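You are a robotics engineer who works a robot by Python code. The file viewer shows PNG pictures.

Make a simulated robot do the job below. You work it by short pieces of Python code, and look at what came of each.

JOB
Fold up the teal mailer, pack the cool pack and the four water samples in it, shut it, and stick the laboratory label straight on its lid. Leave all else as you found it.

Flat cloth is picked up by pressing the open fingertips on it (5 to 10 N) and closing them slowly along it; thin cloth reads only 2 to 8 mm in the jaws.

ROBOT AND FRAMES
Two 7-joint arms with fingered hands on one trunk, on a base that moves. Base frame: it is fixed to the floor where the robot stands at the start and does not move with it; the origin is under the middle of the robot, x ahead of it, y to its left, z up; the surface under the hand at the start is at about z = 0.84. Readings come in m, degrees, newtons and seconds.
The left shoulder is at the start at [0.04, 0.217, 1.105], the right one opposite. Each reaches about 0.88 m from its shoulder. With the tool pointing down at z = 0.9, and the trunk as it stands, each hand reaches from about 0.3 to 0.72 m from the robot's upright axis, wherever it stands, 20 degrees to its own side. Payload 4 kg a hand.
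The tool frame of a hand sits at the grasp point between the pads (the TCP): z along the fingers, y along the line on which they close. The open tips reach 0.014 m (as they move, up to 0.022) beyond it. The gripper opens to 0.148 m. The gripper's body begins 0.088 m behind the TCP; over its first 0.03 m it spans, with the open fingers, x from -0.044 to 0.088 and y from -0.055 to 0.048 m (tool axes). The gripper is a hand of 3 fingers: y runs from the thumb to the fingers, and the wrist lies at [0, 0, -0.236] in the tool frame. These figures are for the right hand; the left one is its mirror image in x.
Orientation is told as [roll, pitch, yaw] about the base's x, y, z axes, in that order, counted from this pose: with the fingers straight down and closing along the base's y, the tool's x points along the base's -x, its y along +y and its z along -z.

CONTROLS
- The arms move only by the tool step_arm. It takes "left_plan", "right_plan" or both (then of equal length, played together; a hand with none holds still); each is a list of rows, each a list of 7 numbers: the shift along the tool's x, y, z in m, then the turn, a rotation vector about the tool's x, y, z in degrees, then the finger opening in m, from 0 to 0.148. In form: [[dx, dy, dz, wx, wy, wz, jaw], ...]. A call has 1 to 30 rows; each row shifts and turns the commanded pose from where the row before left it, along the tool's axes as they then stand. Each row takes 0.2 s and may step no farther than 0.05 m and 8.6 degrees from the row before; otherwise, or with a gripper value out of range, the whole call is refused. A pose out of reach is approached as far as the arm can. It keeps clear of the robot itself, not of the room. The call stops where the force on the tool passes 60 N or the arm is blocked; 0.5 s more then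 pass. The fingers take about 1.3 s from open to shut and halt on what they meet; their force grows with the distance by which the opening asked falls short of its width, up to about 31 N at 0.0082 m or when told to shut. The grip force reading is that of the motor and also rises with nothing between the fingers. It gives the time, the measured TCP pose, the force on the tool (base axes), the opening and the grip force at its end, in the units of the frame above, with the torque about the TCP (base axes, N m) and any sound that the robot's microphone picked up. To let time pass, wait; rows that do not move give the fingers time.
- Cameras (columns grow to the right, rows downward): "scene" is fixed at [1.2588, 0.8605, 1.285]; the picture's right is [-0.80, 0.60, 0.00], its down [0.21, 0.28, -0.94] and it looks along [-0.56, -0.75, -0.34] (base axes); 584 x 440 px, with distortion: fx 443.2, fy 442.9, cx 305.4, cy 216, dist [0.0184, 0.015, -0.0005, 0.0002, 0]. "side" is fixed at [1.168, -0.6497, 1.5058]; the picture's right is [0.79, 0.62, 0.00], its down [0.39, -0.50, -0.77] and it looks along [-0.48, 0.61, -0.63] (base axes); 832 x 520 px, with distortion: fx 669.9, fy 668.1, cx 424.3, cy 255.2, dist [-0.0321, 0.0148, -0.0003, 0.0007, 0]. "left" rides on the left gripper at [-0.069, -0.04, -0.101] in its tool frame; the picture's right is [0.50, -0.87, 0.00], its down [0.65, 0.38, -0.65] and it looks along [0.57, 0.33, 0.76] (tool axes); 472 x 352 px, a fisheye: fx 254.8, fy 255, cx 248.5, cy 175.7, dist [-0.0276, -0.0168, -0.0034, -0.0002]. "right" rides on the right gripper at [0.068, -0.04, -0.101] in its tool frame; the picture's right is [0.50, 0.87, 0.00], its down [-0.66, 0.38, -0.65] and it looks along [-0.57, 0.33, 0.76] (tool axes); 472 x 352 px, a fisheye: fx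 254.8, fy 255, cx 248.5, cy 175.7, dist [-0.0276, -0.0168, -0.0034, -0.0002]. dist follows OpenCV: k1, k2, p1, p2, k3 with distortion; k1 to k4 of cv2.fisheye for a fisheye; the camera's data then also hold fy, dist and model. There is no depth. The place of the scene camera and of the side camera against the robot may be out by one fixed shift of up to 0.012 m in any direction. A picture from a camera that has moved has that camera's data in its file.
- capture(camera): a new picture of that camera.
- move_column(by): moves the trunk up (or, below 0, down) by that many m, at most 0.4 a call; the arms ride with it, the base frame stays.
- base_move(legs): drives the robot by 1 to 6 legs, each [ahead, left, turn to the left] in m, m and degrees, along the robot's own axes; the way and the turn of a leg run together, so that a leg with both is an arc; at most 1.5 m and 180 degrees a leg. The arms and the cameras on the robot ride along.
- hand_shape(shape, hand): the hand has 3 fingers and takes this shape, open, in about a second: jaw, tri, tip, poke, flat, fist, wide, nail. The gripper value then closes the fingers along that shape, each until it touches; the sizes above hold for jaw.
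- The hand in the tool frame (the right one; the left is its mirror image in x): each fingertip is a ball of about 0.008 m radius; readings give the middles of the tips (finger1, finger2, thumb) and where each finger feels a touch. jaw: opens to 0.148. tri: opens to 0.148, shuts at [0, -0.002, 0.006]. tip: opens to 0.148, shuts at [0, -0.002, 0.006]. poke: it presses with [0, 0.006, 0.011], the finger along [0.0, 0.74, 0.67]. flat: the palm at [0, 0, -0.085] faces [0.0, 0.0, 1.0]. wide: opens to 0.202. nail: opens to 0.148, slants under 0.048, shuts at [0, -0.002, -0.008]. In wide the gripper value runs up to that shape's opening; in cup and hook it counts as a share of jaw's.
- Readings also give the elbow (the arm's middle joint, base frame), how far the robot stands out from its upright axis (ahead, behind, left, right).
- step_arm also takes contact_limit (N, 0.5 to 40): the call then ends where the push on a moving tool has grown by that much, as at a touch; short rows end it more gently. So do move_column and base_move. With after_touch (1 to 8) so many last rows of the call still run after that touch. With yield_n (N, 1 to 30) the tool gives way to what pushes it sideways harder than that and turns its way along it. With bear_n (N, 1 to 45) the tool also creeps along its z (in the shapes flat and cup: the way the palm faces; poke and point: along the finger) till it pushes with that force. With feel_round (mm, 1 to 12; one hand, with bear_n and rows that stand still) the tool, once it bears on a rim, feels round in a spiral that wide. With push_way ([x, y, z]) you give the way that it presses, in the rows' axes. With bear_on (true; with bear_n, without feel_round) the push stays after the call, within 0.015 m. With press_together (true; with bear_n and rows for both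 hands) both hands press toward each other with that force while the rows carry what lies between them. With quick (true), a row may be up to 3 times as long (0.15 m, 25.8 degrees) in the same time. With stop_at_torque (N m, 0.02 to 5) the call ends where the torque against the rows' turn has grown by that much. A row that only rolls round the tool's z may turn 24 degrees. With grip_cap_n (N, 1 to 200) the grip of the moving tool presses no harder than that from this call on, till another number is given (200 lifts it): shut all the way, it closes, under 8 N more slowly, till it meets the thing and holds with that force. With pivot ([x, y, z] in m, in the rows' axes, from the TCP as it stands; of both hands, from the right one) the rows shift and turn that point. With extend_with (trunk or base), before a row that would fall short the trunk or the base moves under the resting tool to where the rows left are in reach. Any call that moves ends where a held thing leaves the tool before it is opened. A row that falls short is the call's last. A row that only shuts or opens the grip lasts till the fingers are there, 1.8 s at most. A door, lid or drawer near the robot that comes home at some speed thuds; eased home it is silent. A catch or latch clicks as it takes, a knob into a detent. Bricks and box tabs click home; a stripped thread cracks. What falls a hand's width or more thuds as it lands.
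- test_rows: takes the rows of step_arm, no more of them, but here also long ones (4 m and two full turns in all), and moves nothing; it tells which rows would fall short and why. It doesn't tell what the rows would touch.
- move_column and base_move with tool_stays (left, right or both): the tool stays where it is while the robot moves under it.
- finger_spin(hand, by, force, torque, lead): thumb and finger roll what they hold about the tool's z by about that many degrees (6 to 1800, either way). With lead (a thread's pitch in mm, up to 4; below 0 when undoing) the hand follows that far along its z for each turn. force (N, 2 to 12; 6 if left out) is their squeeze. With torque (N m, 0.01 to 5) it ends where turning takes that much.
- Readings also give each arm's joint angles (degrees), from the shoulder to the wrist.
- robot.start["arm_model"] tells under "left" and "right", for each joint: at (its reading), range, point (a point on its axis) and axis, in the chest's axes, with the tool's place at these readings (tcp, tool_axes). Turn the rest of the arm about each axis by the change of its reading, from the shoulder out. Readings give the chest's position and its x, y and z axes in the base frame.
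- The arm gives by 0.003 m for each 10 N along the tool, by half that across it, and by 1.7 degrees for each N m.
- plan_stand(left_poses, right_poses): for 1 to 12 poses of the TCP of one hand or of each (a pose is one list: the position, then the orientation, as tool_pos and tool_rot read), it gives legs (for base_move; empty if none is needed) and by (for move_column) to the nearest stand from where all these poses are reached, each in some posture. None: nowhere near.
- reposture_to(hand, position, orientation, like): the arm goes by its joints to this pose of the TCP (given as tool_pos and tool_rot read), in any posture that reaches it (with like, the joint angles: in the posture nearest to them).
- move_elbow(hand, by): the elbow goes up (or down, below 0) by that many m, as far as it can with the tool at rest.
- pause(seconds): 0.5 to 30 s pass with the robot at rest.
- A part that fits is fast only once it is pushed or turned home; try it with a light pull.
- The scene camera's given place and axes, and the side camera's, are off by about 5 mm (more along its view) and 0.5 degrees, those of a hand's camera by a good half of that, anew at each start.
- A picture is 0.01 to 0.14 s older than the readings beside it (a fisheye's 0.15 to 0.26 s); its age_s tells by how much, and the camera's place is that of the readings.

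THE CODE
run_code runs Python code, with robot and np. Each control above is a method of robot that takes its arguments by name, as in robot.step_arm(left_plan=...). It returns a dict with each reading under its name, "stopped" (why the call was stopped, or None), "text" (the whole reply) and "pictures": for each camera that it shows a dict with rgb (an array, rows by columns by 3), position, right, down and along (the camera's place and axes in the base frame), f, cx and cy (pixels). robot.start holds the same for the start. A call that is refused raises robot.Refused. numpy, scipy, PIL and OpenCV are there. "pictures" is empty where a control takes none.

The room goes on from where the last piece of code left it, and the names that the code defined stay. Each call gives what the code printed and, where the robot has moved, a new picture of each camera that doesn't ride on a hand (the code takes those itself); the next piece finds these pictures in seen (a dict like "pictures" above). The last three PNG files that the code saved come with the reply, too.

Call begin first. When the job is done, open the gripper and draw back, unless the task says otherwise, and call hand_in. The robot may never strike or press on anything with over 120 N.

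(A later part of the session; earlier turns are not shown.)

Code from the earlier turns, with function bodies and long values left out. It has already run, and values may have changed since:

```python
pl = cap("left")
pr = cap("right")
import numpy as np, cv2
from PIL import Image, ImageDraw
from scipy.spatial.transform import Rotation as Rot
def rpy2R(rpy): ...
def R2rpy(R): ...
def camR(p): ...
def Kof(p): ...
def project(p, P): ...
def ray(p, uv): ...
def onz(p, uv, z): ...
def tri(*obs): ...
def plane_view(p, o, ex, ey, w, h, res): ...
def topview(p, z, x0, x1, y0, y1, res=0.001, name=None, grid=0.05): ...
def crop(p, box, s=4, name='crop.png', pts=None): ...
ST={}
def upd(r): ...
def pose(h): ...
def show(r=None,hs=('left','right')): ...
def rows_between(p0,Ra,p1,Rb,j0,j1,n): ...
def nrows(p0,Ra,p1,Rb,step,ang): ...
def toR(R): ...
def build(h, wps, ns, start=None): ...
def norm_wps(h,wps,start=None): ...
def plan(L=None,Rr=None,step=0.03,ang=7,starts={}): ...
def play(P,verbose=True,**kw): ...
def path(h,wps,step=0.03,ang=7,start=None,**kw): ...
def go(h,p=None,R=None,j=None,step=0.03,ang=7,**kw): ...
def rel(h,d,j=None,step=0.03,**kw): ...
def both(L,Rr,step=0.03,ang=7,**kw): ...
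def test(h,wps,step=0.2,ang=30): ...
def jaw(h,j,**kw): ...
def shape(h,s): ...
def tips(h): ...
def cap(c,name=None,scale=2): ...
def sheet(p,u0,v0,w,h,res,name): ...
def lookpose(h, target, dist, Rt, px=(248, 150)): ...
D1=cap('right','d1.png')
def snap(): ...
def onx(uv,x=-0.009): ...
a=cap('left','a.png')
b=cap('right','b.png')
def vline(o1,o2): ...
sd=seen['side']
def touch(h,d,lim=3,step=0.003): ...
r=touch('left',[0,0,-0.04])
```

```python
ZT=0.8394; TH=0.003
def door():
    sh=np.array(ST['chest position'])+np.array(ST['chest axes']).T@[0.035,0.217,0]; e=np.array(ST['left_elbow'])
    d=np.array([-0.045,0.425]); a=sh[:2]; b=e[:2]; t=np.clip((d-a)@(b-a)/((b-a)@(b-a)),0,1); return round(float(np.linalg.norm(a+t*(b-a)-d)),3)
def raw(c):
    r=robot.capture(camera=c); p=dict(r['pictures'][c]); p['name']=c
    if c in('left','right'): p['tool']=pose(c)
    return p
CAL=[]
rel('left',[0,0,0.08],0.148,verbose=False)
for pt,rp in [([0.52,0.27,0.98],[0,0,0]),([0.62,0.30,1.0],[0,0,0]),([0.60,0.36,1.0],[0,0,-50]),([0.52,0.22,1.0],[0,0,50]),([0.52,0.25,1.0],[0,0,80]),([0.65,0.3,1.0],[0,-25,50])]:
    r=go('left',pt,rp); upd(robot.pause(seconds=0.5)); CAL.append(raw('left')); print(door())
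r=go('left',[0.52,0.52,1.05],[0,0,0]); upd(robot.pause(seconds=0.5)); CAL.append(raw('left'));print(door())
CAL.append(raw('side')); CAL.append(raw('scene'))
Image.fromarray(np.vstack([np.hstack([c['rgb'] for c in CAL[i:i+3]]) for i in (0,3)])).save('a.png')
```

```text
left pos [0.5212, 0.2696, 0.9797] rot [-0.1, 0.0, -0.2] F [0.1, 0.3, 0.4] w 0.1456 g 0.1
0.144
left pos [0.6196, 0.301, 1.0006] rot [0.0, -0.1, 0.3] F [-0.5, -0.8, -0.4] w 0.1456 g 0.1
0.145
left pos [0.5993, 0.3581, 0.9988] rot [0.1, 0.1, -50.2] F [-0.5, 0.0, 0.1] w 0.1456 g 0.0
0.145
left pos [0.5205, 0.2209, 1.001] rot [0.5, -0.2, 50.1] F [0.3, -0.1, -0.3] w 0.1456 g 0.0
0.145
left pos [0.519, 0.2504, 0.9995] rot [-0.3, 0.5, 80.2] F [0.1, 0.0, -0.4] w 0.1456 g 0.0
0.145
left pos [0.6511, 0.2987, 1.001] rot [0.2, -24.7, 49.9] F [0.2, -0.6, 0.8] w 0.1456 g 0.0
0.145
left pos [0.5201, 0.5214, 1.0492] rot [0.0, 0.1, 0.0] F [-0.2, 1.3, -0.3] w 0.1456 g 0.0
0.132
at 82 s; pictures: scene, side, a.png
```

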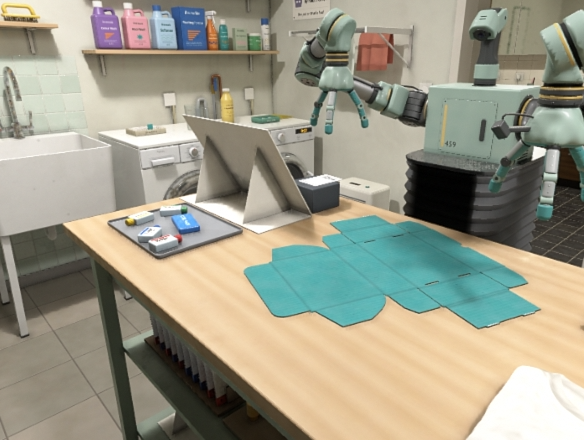

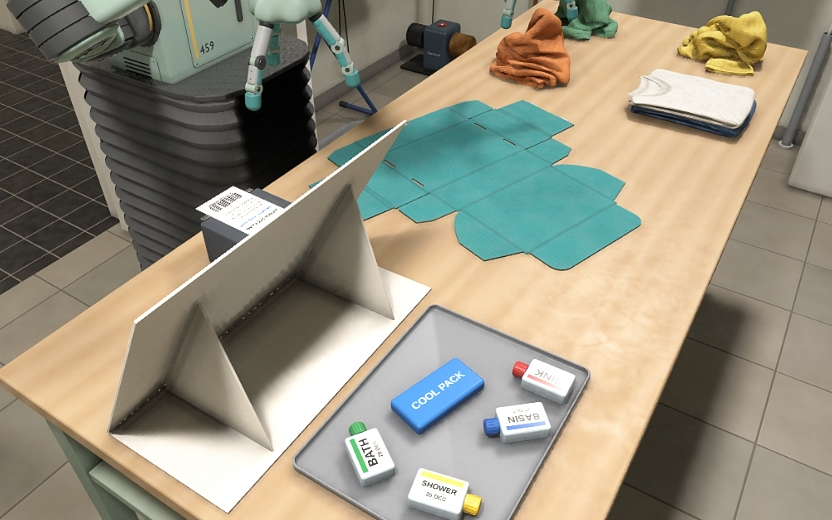

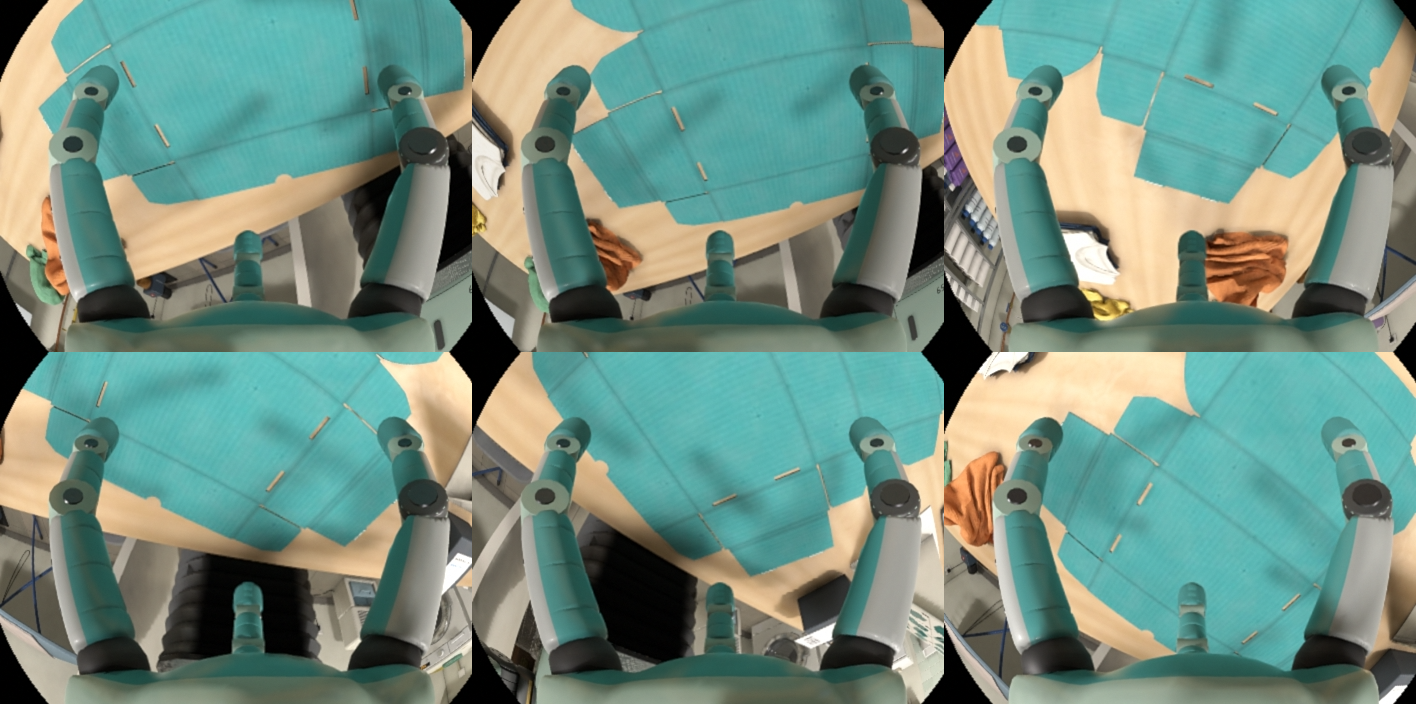

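```python
n0=len(CAL)
for pt,rp in [([0.45,0.10,1.05],[0,0,0]),([0.48,0.20,0.98],[0,0,0]),([0.58,0.18,1.0],[0,-20,0]),([0.52,0.15,1.0],[0,0,50]),([0.52,0.2,1.0],[0,0,100]),([0.5,0.22,1.0],[0,0,-40])]:
    r=go('right',pt,rp); upd(robot.pause(seconds=0.5)); CAL.append(raw('right'))
r=go('right',[0.42,-0.05,1.08],[0,0,0])
Image.fromarray(np.vstack([np.hstack([c['rgb'] for c in CAL[i:i+3]]) for i in (n0,n0+3)])).save('a.png')
def boxview(p,c,th,z,x0,x1,y0,y1,res,name=None,grid=0.02):
    ex_=np.array([np.cos(np.radians(th)),np.sin(np.radians(th)),0]); ey_=np.array([-ex_[1],ex_[0],0])
    o=np.array([c[0],c[1],z])+ex_*x1+ey_*y1
    im=Image.fromarray(plane_view(p,o,-ey_,-ex_,y1-y0,x1-x0,res))
    if grid:
        d=ImageDraw.Draw(im,'RGBA')
        for x in np.arange(np.ceil(x0/grid)*grid,x1,grid):
            d.line([(0,(x1-x)/res),(im.width,(x1-x)/res)],fill=(255,0,0,50)); d.text((2,(x1-x)/res),"%.0f"%(x*1000),fill=(255,0,0,255))
        for y in np.arange(np.ceil(y0/grid)*grid,y1,grid):
            d.line([((y1-y)/res,0),((y1-y)/res,im.height)],fill=(255,0,0,50)); d.text(((y1-y)/res+2,2),"%.0f"%(y*1000),fill=(255,0,0,255))
    if name: im.save(name)
    return im
boxview(CAL[5],(0.53,0.268),-12.5,ZT+TH,-0.17,0.39,-0.3,0.3,0.0005,'b.png')
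boxview(CAL[n0+1],(0.53,0.268),-12.5,ZT+TH,-0.17,0.39,-0.3,0.3,0.0005,'c.png')
```

```text
right pos [0.4515, 0.0984, 1.0502] rot [0.0, -0.2, 0.0] F [0.0, 0.6, 0.1] w 0.148 g 0.1
right pos [0.4795, 0.1999, 0.9814] rot [0.0, 0.2, 0.0] F [0.6, -0.6, 0.5] w 0.148 g 0.0
right pos [0.5803, 0.1796, 0.9991] rot [0.2, -19.9, 0.0] F [-0.4, 0.6, -0.1] w 0.148 g 0.0
right pos [0.5197, 0.1506, 0.9995] rot [-0.4, 0.1, 49.6] F [0.2, -0.7, 0.3] w 0.148 g 0.1
right pos [0.5213, 0.1999, 1.002] rot [0.2, 0.2, 100.3] F [-0.5, 0.7, 0.0] w 0.148 g 0.0
right pos [0.5004, 0.2213, 0.9984] rot [0.2, -0.1, -40.3] F [-0.7, -0.1, 0.1] w 0.148 g 0.0
right pos [0.42, -0.0526, 1.0797] rot [0.2, 0.0, 0.3] F [0.6, -0.6, 0.4] w 0.148 g 0.1
at 102 s; pictures: scene, side, a.png, b.png, c.png
```

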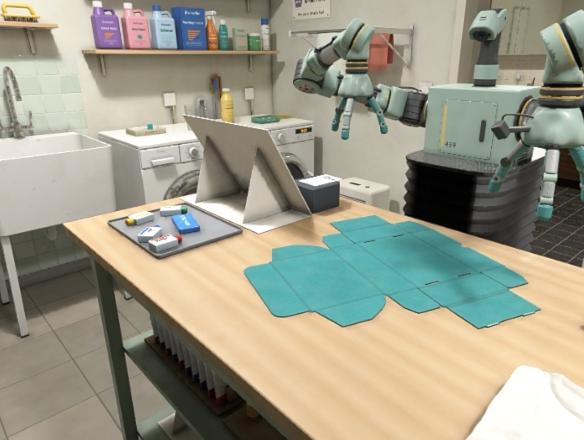

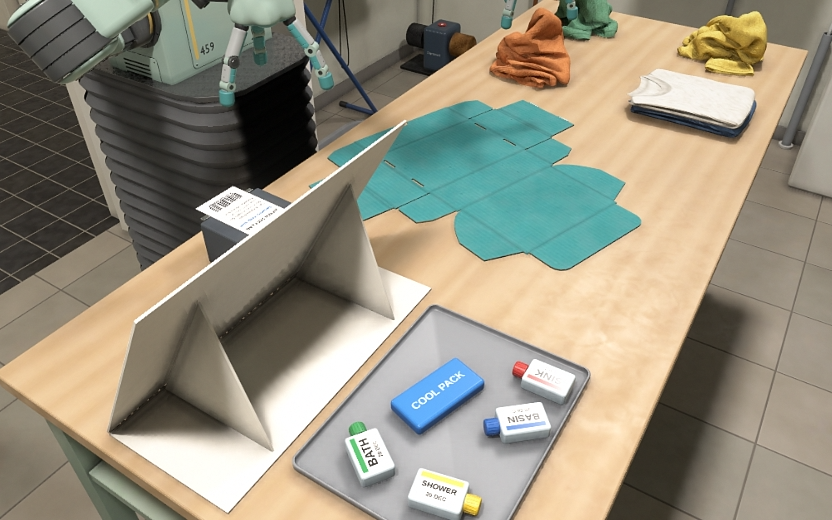

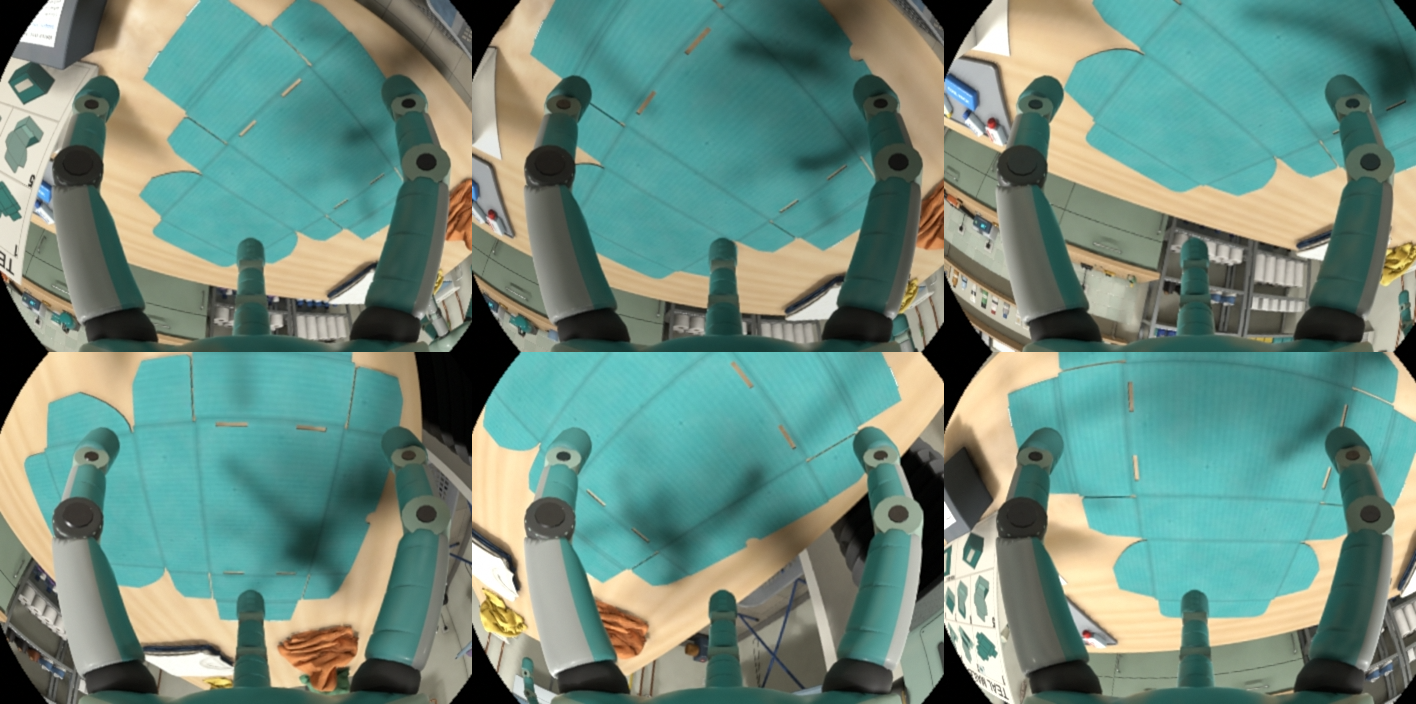

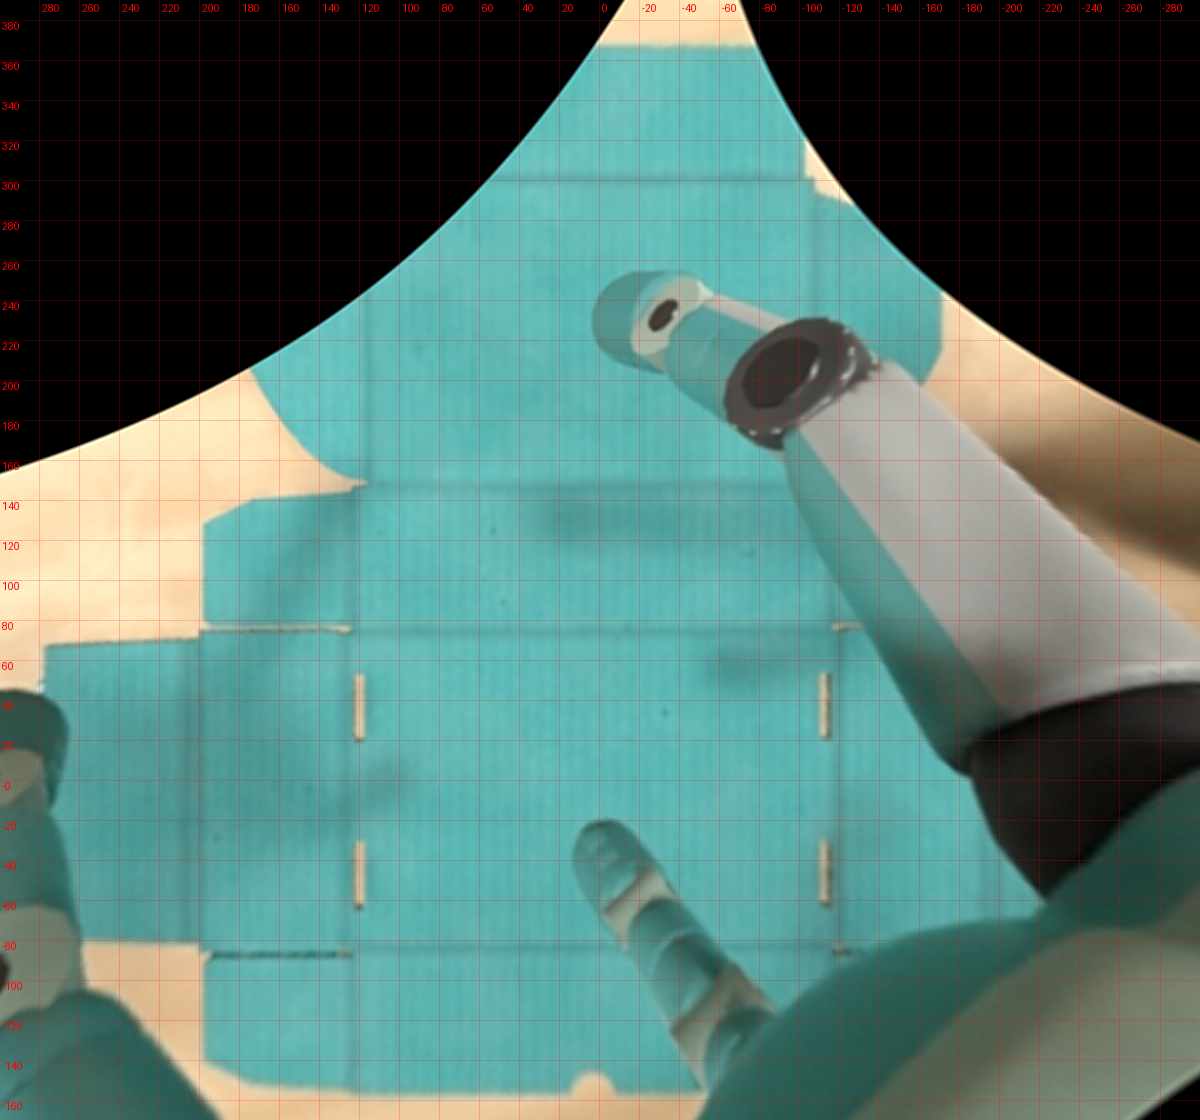

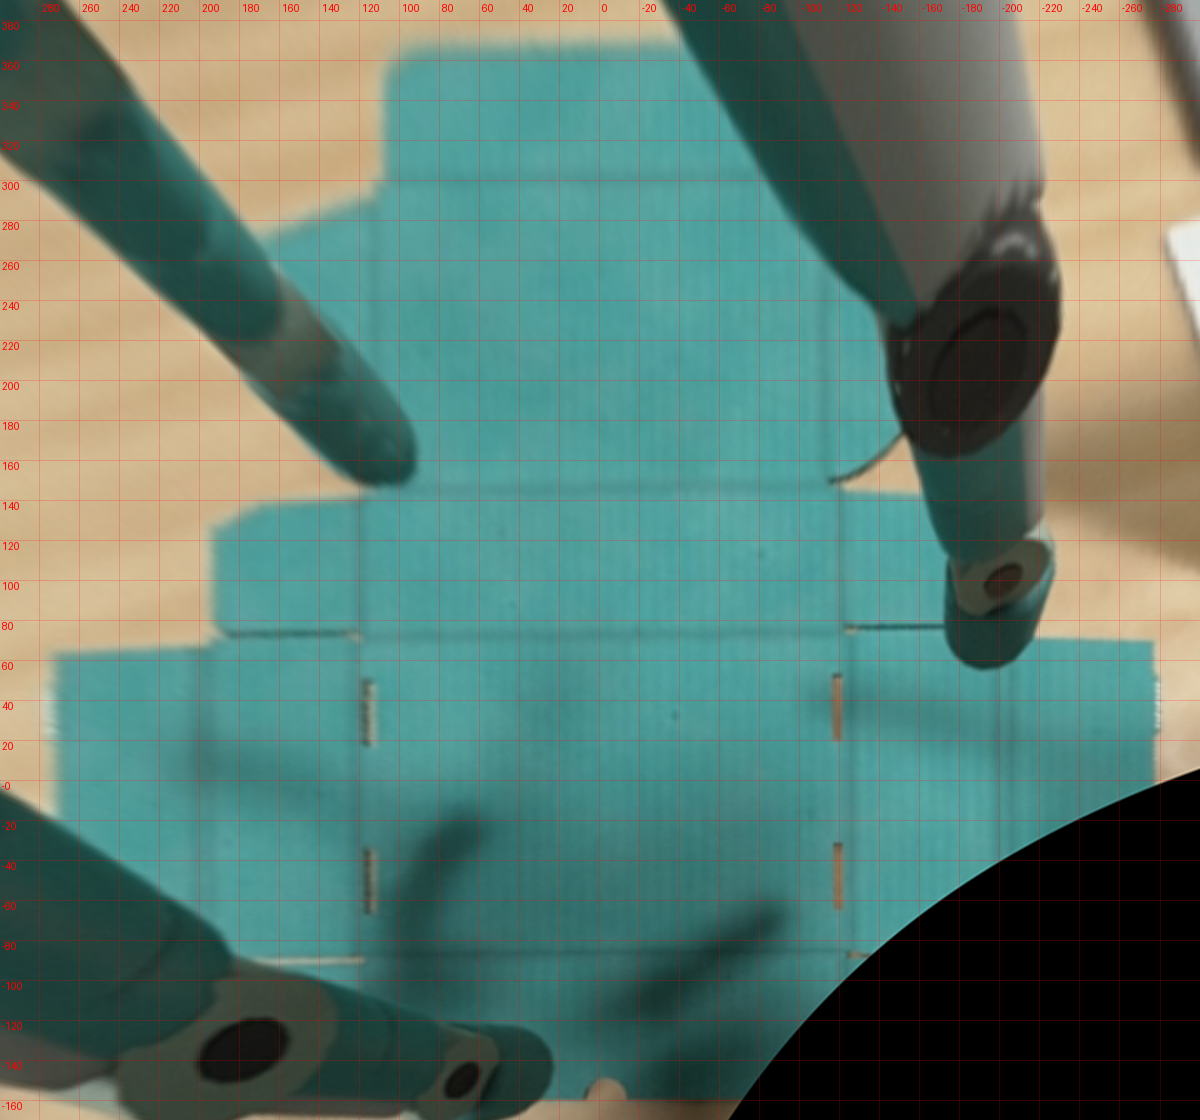

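```python
lib4 = r'''
from scipy.optimize import least_squares
from scipy.ndimage import map_coordinates
ZT=0.8394; TH=0.003
A_=0.0793; B_=0.1235; H_=0.0727; LD=0.154
def mm(l): return np.array(l,float)/1000
def panels():
    # name:(parent, hinge point, axis (positive angle folds up), polygon) in flat box frame
    P={}
    P['base']=(None,None,None,mm([(-79.3,-123.5),(79.3,-123.5),(79.3,123.5),(-79.3,123.5)]))
    P['front']=('base',mm([-79.3,0]),(0,1),mm([(-79.3,-120),(-79.3,120),(-152,120),(-152,-120)]))
    P['back']=('base',mm([79.3,0]),(0,-1),mm([(79.3,-120),(79.3,120),(152,120),(152,-120)]))
    P['lid']=('back',mm([152,0]),(0,-1),mm([(152,-111.5),(152,111.5),(306,111.5),(306,-111.5)]))
    P['tuck']=('lid',mm([306,0]),(0,-1),mm([(306,-106.5),(306,106.5),(353,106.5),(367,101),(372.5,87),(372.5,-87),(367,-101),(353,-106.5)]))
    for n,s in (('L',1),('R',-1)):
        P['fe'+n]=('front',mm([0,120*s]),(s,0),mm([(-83,120*s),(-83,194.5*s),(-135,194.5*s),(-147,171*s),(-150,120*s)]))
        P['be'+n]=('back',mm([0,120*s]),(s,0),mm([(83,120*s),(83,194.5*s),(134,194.5*s),(146,171*s),(150,120*s)]))
        P['side'+n]=('base',mm([0,123.5*s]),(s,0),mm([(-79.3,123.5*s),(79.3,123.5*s),(79.3,197*s),(-79.3,197*s)]))
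        P['sp'+n]=('side'+n,mm([0,197*s]),(s,0),mm([(-76,197*s),(76,197*s),(76,204*s),(-76,204*s)]))
        P['in'+n]=('sp'+n,mm([0,204*s]),(s,0),mm([(-76,204*s),(76,204*s),(73,274*s),(-73,274*s)]))
        P['dust'+n]=('lid',mm([0,111.5*s]),(s,0),mm([(154,111.5*s),(158,126*s),(172,143*s),(196,161*s),(222,175*s),(276,175*s),(298,111.5*s)]))
    return P
PAN=panels()
BOX={'x':0.525,'y':0.272,'th':-12.5,'ang':{k:0. for k in PAN}}
def boxT(b=None):
    b=b or BOX; T=np.eye(4); T[:3,:3]=Rot.from_euler('z',b['th'],degrees=True).as_matrix(); T[:3,3]=[b['x'],b['y'],ZT+b.get('dz',0)]; return T
def panT(b=None):
    b=b or BOX; T={}; T0=boxT(b); T0[2,3]+=TH/2
    for k,(par,hp,ax,poly) in PAN.items():
        if par is None: T[k]=T0; continue
        R=Rot.from_rotvec(np.array([*ax,0.])*np.radians(b['ang'][k])).as_matrix(); h=np.array([*hp,0.]); M=np.eye(4); M[:3,:3]=R; M[:3,3]=h-R@h
        T[k]=T[par]@M
    return T
def xf(T,P): P=np.atleast_2d(P); return P@T[:3,:3].T+T[:3,3]
def W(x,y,z): return xf(boxT(),[x,y,z])[0]
def Wv(v): return boxT()[:3,:3]@np.array(v,float)
def toB(P): return xf(np.linalg.inv(boxT()),P)
def polys(b=None,dz=0):
    T=panT(b); return {k:xf(T[k],np.c_[PAN[k][3],np.full(len(PAN[k][3]),dz)]) for k in PAN}
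CD={k:np.zeros(6) for k in('left','right','side','scene')}
def fix(p,d=None):
    d=CD[p['name']] if d is None else d; q=dict(p); R=camR(p); q['position']=p['position']+R@d[:3]
    R=R@Rot.from_rotvec(d[3:]).as_matrix(); q['right'],q['down'],q['along']=R.T; q['raw']=p; return q
def cam(c): return fix(raw(c))
def sn(c): p=dict(seen[c]); p['name']=c; return fix(p)
def overlay(p,name=None,s=2,box=None,b=None,only=None,pts=None):
    box=box or (0,0,p['rgb'].shape[1],p['rgb'].shape[0])
    im=Image.fromarray(p['rgb']).crop(box); im=im.resize((int(im.width*s),int(im.height*s)),Image.BICUBIC); d=ImageDraw.Draw(im,'RGBA')
    for k,Q in polys(b).items():
        if only is not None and k not in only: continue
        for i in range(len(Q)):
            L=np.linspace(Q[i],Q[(i+1)%len(Q)],14); uv=(project(p,L)+.5-box[:2])*s
            if np.abs(uv).max()<3000: d.line([tuple(x) for x in uv],fill=(255,0,60,170),width=1)
    if pts is not None:
        for a,b_ in (project(p,pts)+.5-box[:2])*s: d.ellipse([a-3,b_-3,a+3,b_+3],outline=(255,255,0))
    if name: im.save(name)
    return im
def teal(p):
    a=p['rgb'].astype(float); return ((a[...,1]+a[...,2])/2-a[...,0])
'''
open('lib4.py','w').write(lib4); exec(lib4)
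# outline edges: (param name, normal, fixed span)
ed=[('front',(-1,0),0.152,[(-0.11,-0.02),(0.02,0.11)]),('tuck',(1,0),0.3725,[(-0.08,0.08)])]
for s in (1,-1):
    ed+=[('in',(0,s),0.274,[(-0.068,-0.062),(-0.018,0.018),(0.062,0.068)]),('ear',(0,s),0.1945,[(-0.128,-0.095),(0.095,0.128)]),('dust',(0,s),0.175,[(0.23,0.268)]),('tks',(0,s),0.1065,[(0.315,0.348)])]
    ed+=[('ins',(1,0),0.0745,[(s*0.225,s*0.255)]),('ins',(-1,0),0.0745,[(s*0.225,s*0.255)]),('eart',(1,0),0.148,[(s*0.135,s*0.16)]),('eart',(-1,0),0.148,[(s*0.135,s*0.16)])]
names=sorted({e[0] for e in ed}); val0={e[0]:e[2] for e in ed}
handmask={}
for h in('left','right'):
    st=np.array([c['rgb'] for c in CAL if c['name']==h]).astype(float); t=np.array([teal(c) for c in CAL if c['name']==h])
    m=np.zeros((352,472),np.uint8); o=0 if h=='left' else 10
    cv2.line(m,(103,80+o),(72,150),1,50); cv2.line(m,(75,150),(112,300),1,72); cv2.line(m,(397,80+o),(425,150),1,50); cv2.line(m,(422,150),(388,300),1,72); cv2.line(m,(248,240),(248,310),1,44); m[292:]=1
    handmask[h]=m
def measure(p,b,val,w):
    T=boxT(b); out=[]; tl=teal(p)
    for nm,n,_,spans in ed:
        n=np.array(n,float); t=np.abs(n[::-1])
        for a0,a1 in spans:
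            for a in np.linspace(a0,a1,max(2,int(abs(a1-a0)/0.008))):
                ds=np.linspace(-w,w,41); Q=xf(T,np.c_[(val[nm]+ds)[:,None]*n+a*t,np.full(41,TH/2)]); uv=project(p,Q)
                if uv.min()<2 or uv[:,0].max()>tl.shape[1]-3 or uv[:,1].max()>tl.shape[0]-3: continue
                if p['name'] in handmask and handmask[p['name']][uv[:,1].astype(int),uv[:,0].astype(int)].any(): continue
                v=map_coordinates(tl,uv.T[::-1],order=1); lo,hi=v[-5:].mean(),v[:5].mean()
                if hi<35 or lo>-20: continue
                f=np.clip((v-lo)/(hi-lo),0,1); k=f.sum()-0.5; out.append((nm,n,np.array([np.interp(k,np.arange(41),uv[:,0]),np.interp(k,np.arange(41),uv[:,1])])))
    # slots
    for sx in(1,-1):
        for sy in(1,-1):
            g=np.stack(np.meshgrid(np.linspace(-0.016-w,0.016+w,41)+sx*0.042,np.linspace(-w-.003,w+.003,31)+sy*0.1165),-1).reshape(-1,2)
            uv=project(p,xf(T,np.c_[g,np.full(len(g),TH/2)]))
            if uv.min()<2 or uv[:,0].max()>tl.shape[1]-3 or uv[:,1].max()>tl.shape[0]-3 or p['name'] not in handmask: continue
            if handmask[p['name']][uv[:,1].astype(int),uv[:,0].astype(int)].any(): continue
            v=map_coordinates(tl,uv.T[::-1],order=1); wt=np.clip(np.median(v)*0.6-v,0,np.median(v)*0.4)
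            if wt.sum()<100: continue
            c=project(p,xf(T,[*(wt@g/wt.sum()),TH/2]))[0]
            out+= [('slx',np.array([sx,0.]),c),('sly',np.array([0,sy*1.]),c)]
    return out
val=dict(val0,slx=0.042,sly=0.1165); names=sorted(val); cams=list(CD)
for it,w in enumerate([0.016,0.012,0.007,0.006]):
    obs=[measure(fix(p),BOX,val,w if p['name'] in handmask else w*1.5) for p in CAL]
    def res(x):
        b=dict(BOX,x=x[0],y=x[1],th=x[2]); Ti=np.linalg.inv(boxT(b)); v=dict(zip(names,x[27:])); r=[]
        for p,o in zip(CAL,obs):
            if not o: continue
            i=cams.index(p['name']); q=fix(p,x[3+6*i:9+6*i]); Q=xf(Ti,onz(q,[e[2] for e in o],ZT+TH/2))[:,:2]
            r+=[(Q[k]@e[1]-v[e[0]])/0.001 for k,e in enumerate(o)]
        for i in range(4): r+=list(x[3+6*i:6+6*i]/(0.002 if i<2 else 0.005))+list(x[6+6*i:9+6*i]/(0.004 if i<2 else 0.006))
        return np.array(r)
    x0=np.r_[BOX['x'],BOX['y'],BOX['th'],np.concatenate([CD[c] for c in cams]),[val[n] for n in names]]
    s=least_squares(res,x0,loss='soft_l1',x_scale=np.r_[.001,.001,.3,np.full(len(x0)-3,.001)]); x=s.x
    BOX.update(x=x[0],y=x[1],th=x[2]); val=dict(zip(names,x[27:]))
    for i,c in enumerate(cams): CD[c]=x[3+6*i:9+6*i]
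    print([len(o) for o in obs],np.sqrt(np.mean(s.fun**2)))
print(BOX['x'],BOX['y'],BOX['th'],{k:round(v*1000,1) for k,v in val.items()}); print(CD)
overlay(fix(CAL[7]),'a.png',3,(290,80,660,290)); overlay(fix(CAL[2]),'b.png'); overlay(fix(CAL[12]),'c.png')
```

```text
[48, 40, 48, 43, 45, 33, 29, 87, 43, 74, 36, 40, 60, 46, 46] 1.5837623891867083
[52, 46, 47, 46, 46, 35, 30, 92, 96, 77, 37, 42, 66, 48, 49] 0.8427516154231667
[52, 47, 47, 45, 47, 39, 32, 100, 106, 77, 37, 45, 67, 48, 51] 0.6467780333455533
[51, 47, 47, 44, 47, 39, 32, 100, 106, 72, 38, 25, 64, 48, 42] 0.5722999151893537
0.5227802519824788 0.2685420424460249 -11.96690171342972 {'dust': np.float64(175.5), 'ear': np.float64(194.3), 'eart': np.float64(148.1), 'front': np.float64(151.9), 'in': np.float64(273.4), 'ins': np.float64(74.6), 'slx': np.float64(41.6), 'sly': np.float64(116.4), 'tks': np.float64(107.0), 'tuck': np.float64(373.5)}
{'left': array([ 0.0011,  0.0032,  0.0016, -0.0045,  0.007 , -0.0038]), 'right': array([-0.0008, -0.0018,  0.0033, -0.0007,  0.0014,  0.    ]), 'side': array([ 0.0115,  0.0084,  0.0052,  0.0026, -0.0028, -0.0101]), 'scene': array([ 0.0024,  0.0115, -0.0011,  0.0016, -0.0104,  0.0004])}
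at 102 s; pictures: a.png, b.png, c.png
```

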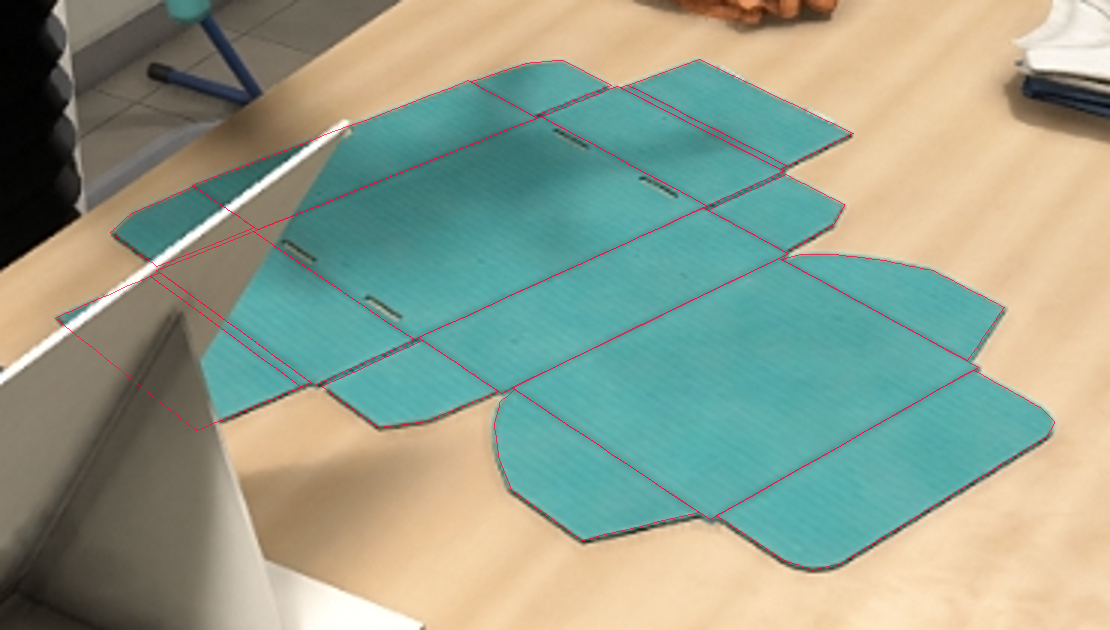

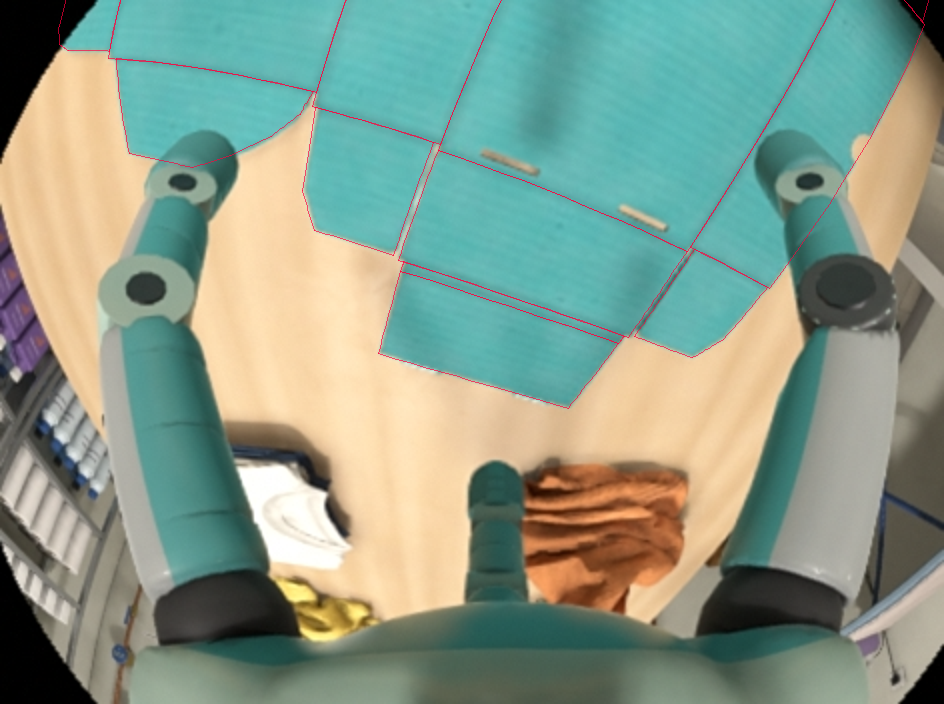

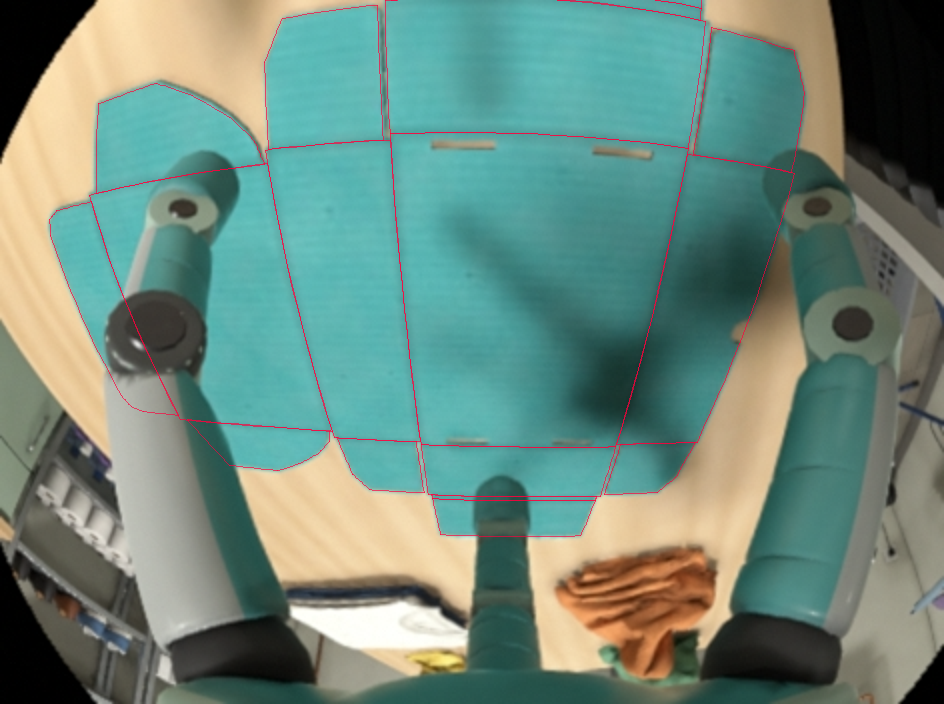

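```python
import pickle; pickle.dump(CD,open('CD.pkl','wb'))
print(np.round(polys()['feL'],3), np.round(polys()['inL'],3))
shape('left','nail')
r=path('left',[([0.42,0.5,0.95],[0,0,0],0.04),([0.385,0.5,0.86],None,0.04)])
print(door())
r=touch('left',[0,0,-0.03],4); print(ST.get('left_touch'),ST['left_fingertips'])
p=cam('left'); crop(p,(60,40,440,260),3,'a.png',tips('left'))
r=rel('left',[0,0,0.03])
```

```text
[[0.466 0.403 0.841]
 [0.482 0.476 0.841]
 [0.431 0.487 0.841]
 [0.414 0.466 0.841]
 [0.401 0.417 0.841]] [[0.491 0.484 0.841]
 [0.639 0.452 0.841]
 [0.651 0.521 0.841]
 [0.508 0.552 0.841]]
left pos [0.3846, 0.501, 0.86] rot [0.1, 0.0, -0.3] F [0.5, -0.5, 0.3] w 0.0394 g 0.0
0.103
touch: stopped in row 10 (left hand): the force on the tool changed by as much as was asked; the commanded pose now lies on the row's line, as far along as the tool got
[0.3864, 0.5022, 0.8397] [-0.6, 1.5, 4.0] tips [[0.411, 0.516, 0.8484], [0.3624, 0.5162, 0.8477], [0.3865, 0.4741, 0.8474]]
[[-0.0211, 0.0101, 0.0001], [0.0213, 0.0109, -0.0003], None] [[-0.0245, 0.0139, -0.0087], [0.0241, 0.0139, -0.008], [-0.0002, -0.0281, -0.0077]]
left pos [0.3862, 0.4997, 0.8705] rot [0.1, 0.0, -0.4] F [-0.1, -0.9, -0.5] w 0.0404 g 0.1
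at 110 s; pictures: scene, side, a.png
```

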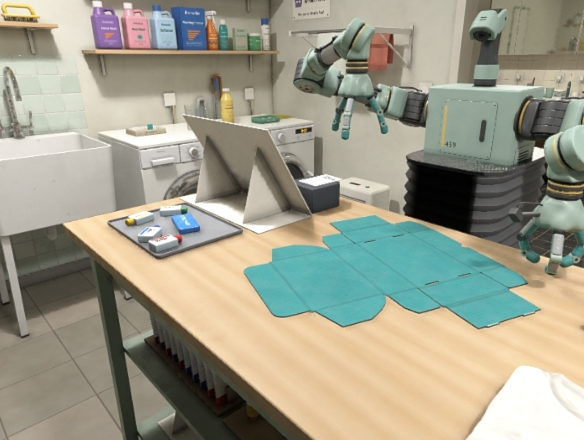

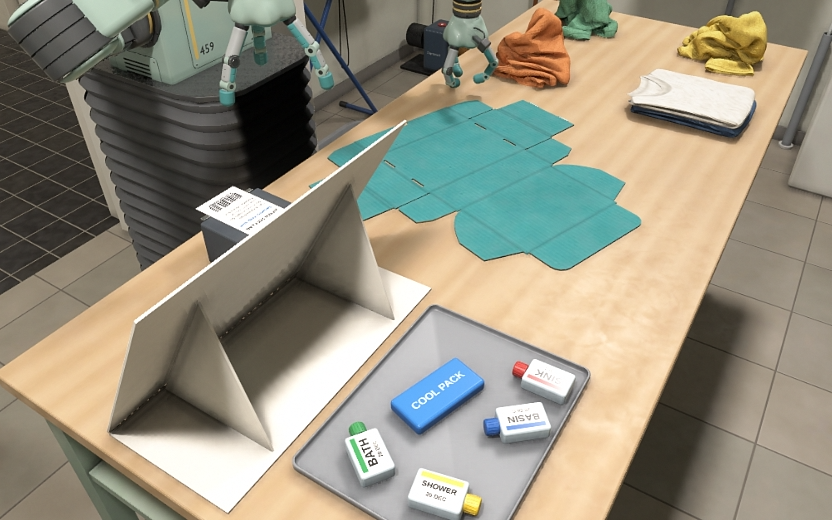

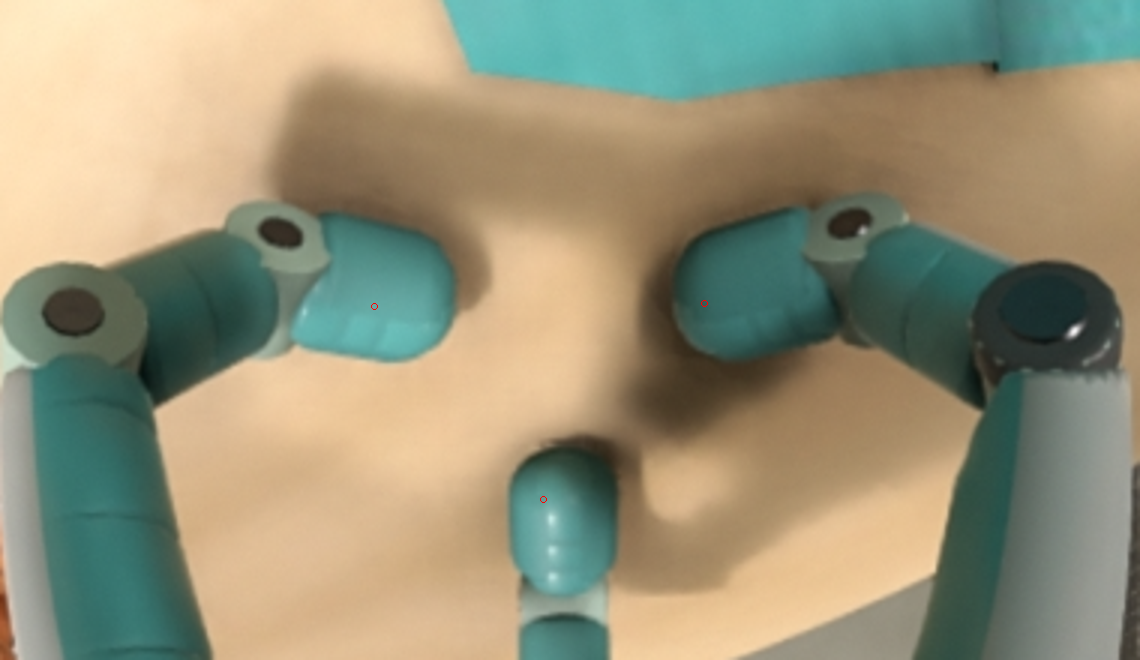

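```python
def nm(p,n): q=dict(p); q['name']=n; return fix(q)
D0=nm(pr,'right'); D1f=nm(D1,'right'); D2=nm(b,'right'); SD=fix(CAL[7]); SC=fix(CAL[8])
H=lambda a:(a[0]/2-.25,a[1]/2-.25)
for nme,o in {'lab FR':[(630,149),(609,272),None],'lab FL':[(735,214),(703,317),(403,36)],'lab BR':[(524,314),(517,398),(226,157)],'lab BL':[(628,353),(605,428),(327,203)],'disp BL':[(628,384),(604,450),(341,244)],'disp BR':[(475,328),(475,411),None],'disp FL':[(725,268),(693,362),(417,92)]}.items():
    print(nme,tri(*[(p,H(u)) for p,u in zip((D0,D1f,D2),o) if u]))
print('disp bottom',onz(D0,[H((549,142))],ZT),onz(D1f,[H((541,243))],ZT),onz(D2,[H((427,77))],ZT))
print('easel',tri((SD,(405,122)),(SC,(268,130))),tri((SD,(135,322)),(SC,(183,115))),onz(SD,[(430,288),(228,512),(110,432)],ZT+.003),onz(D2,[H((374,225))],ZT))
print('table edge',onz(fix(CAL[0]),[(200,268),(320,190)],ZT) if False else onz(SD,[(10,371),(150,268),(520,12),(600,515),(700,290),(806,50)],ZT))
topview(fix(CAL[2]),ZT,0.2,1.05,0.3,1.0,0.001,'a.png')
```

```text
lab FR (array([ 0.3967, -0.2015,  0.8985]), [0.12947813494684107, 0.1323016560767501])
lab FL (array([ 0.3878, -0.1336,  0.9117]), [1.3586107799296163, 2.3447022113018234, 2.0337704997431794])
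lab BR (array([ 0.5071, -0.2004,  0.9138]), [2.3252012070396932, 1.6440284873336235, 0.5185855876058681])
lab BL (array([ 0.5027, -0.1244,  0.9126]), [0.9097673504074858, 1.3251613328489198, 1.3895763047002152])
disp BL (array([ 0.5271, -0.1039,  0.9094]), [1.2828941778451806, 1.3247688117343805, 1.3429685563327476])
disp BR (array([ 0.5435, -0.214 ,  0.9004]), [0.19744862033734153, 0.16369139127247315])
disp FL (array([ 0.4175, -0.1104,  0.9094]), [1.6032730710769911, 0.15692728034525527, 1.817087180946983])
disp bottom [[ 0.4297 -0.2255  0.8394]] [[ 0.4267 -0.2267  0.8394]] [[ 0.4196 -0.1117  0.8394]]
easel (array([ 0.6924, -0.0677,  1.1006]), [0.8311981904831609, 0.42872149077294885]) (array([ 0.7432, -0.4817,  1.0998]), [0.35072630815270567, 0.10242078602465568]) [[ 0.7338 -0.0647  0.8424]
 [ 0.7867 -0.4776  0.8424]
 [ 0.5982 -0.4998  0.8424]] [[ 0.5441 -0.088   0.8394]]
table edge [[ 0.4097 -0.5285  0.8394]
 [ 0.3718 -0.2939  0.8394]
 [ 0.2039  1.0274  0.8394]
 [ 1.0944 -0.2333  0.8394]
 [ 1.0447  0.1836  0.8394]
 [ 0.9189  1.2634  0.8394]]
at 110 s; pictures: a.png
```

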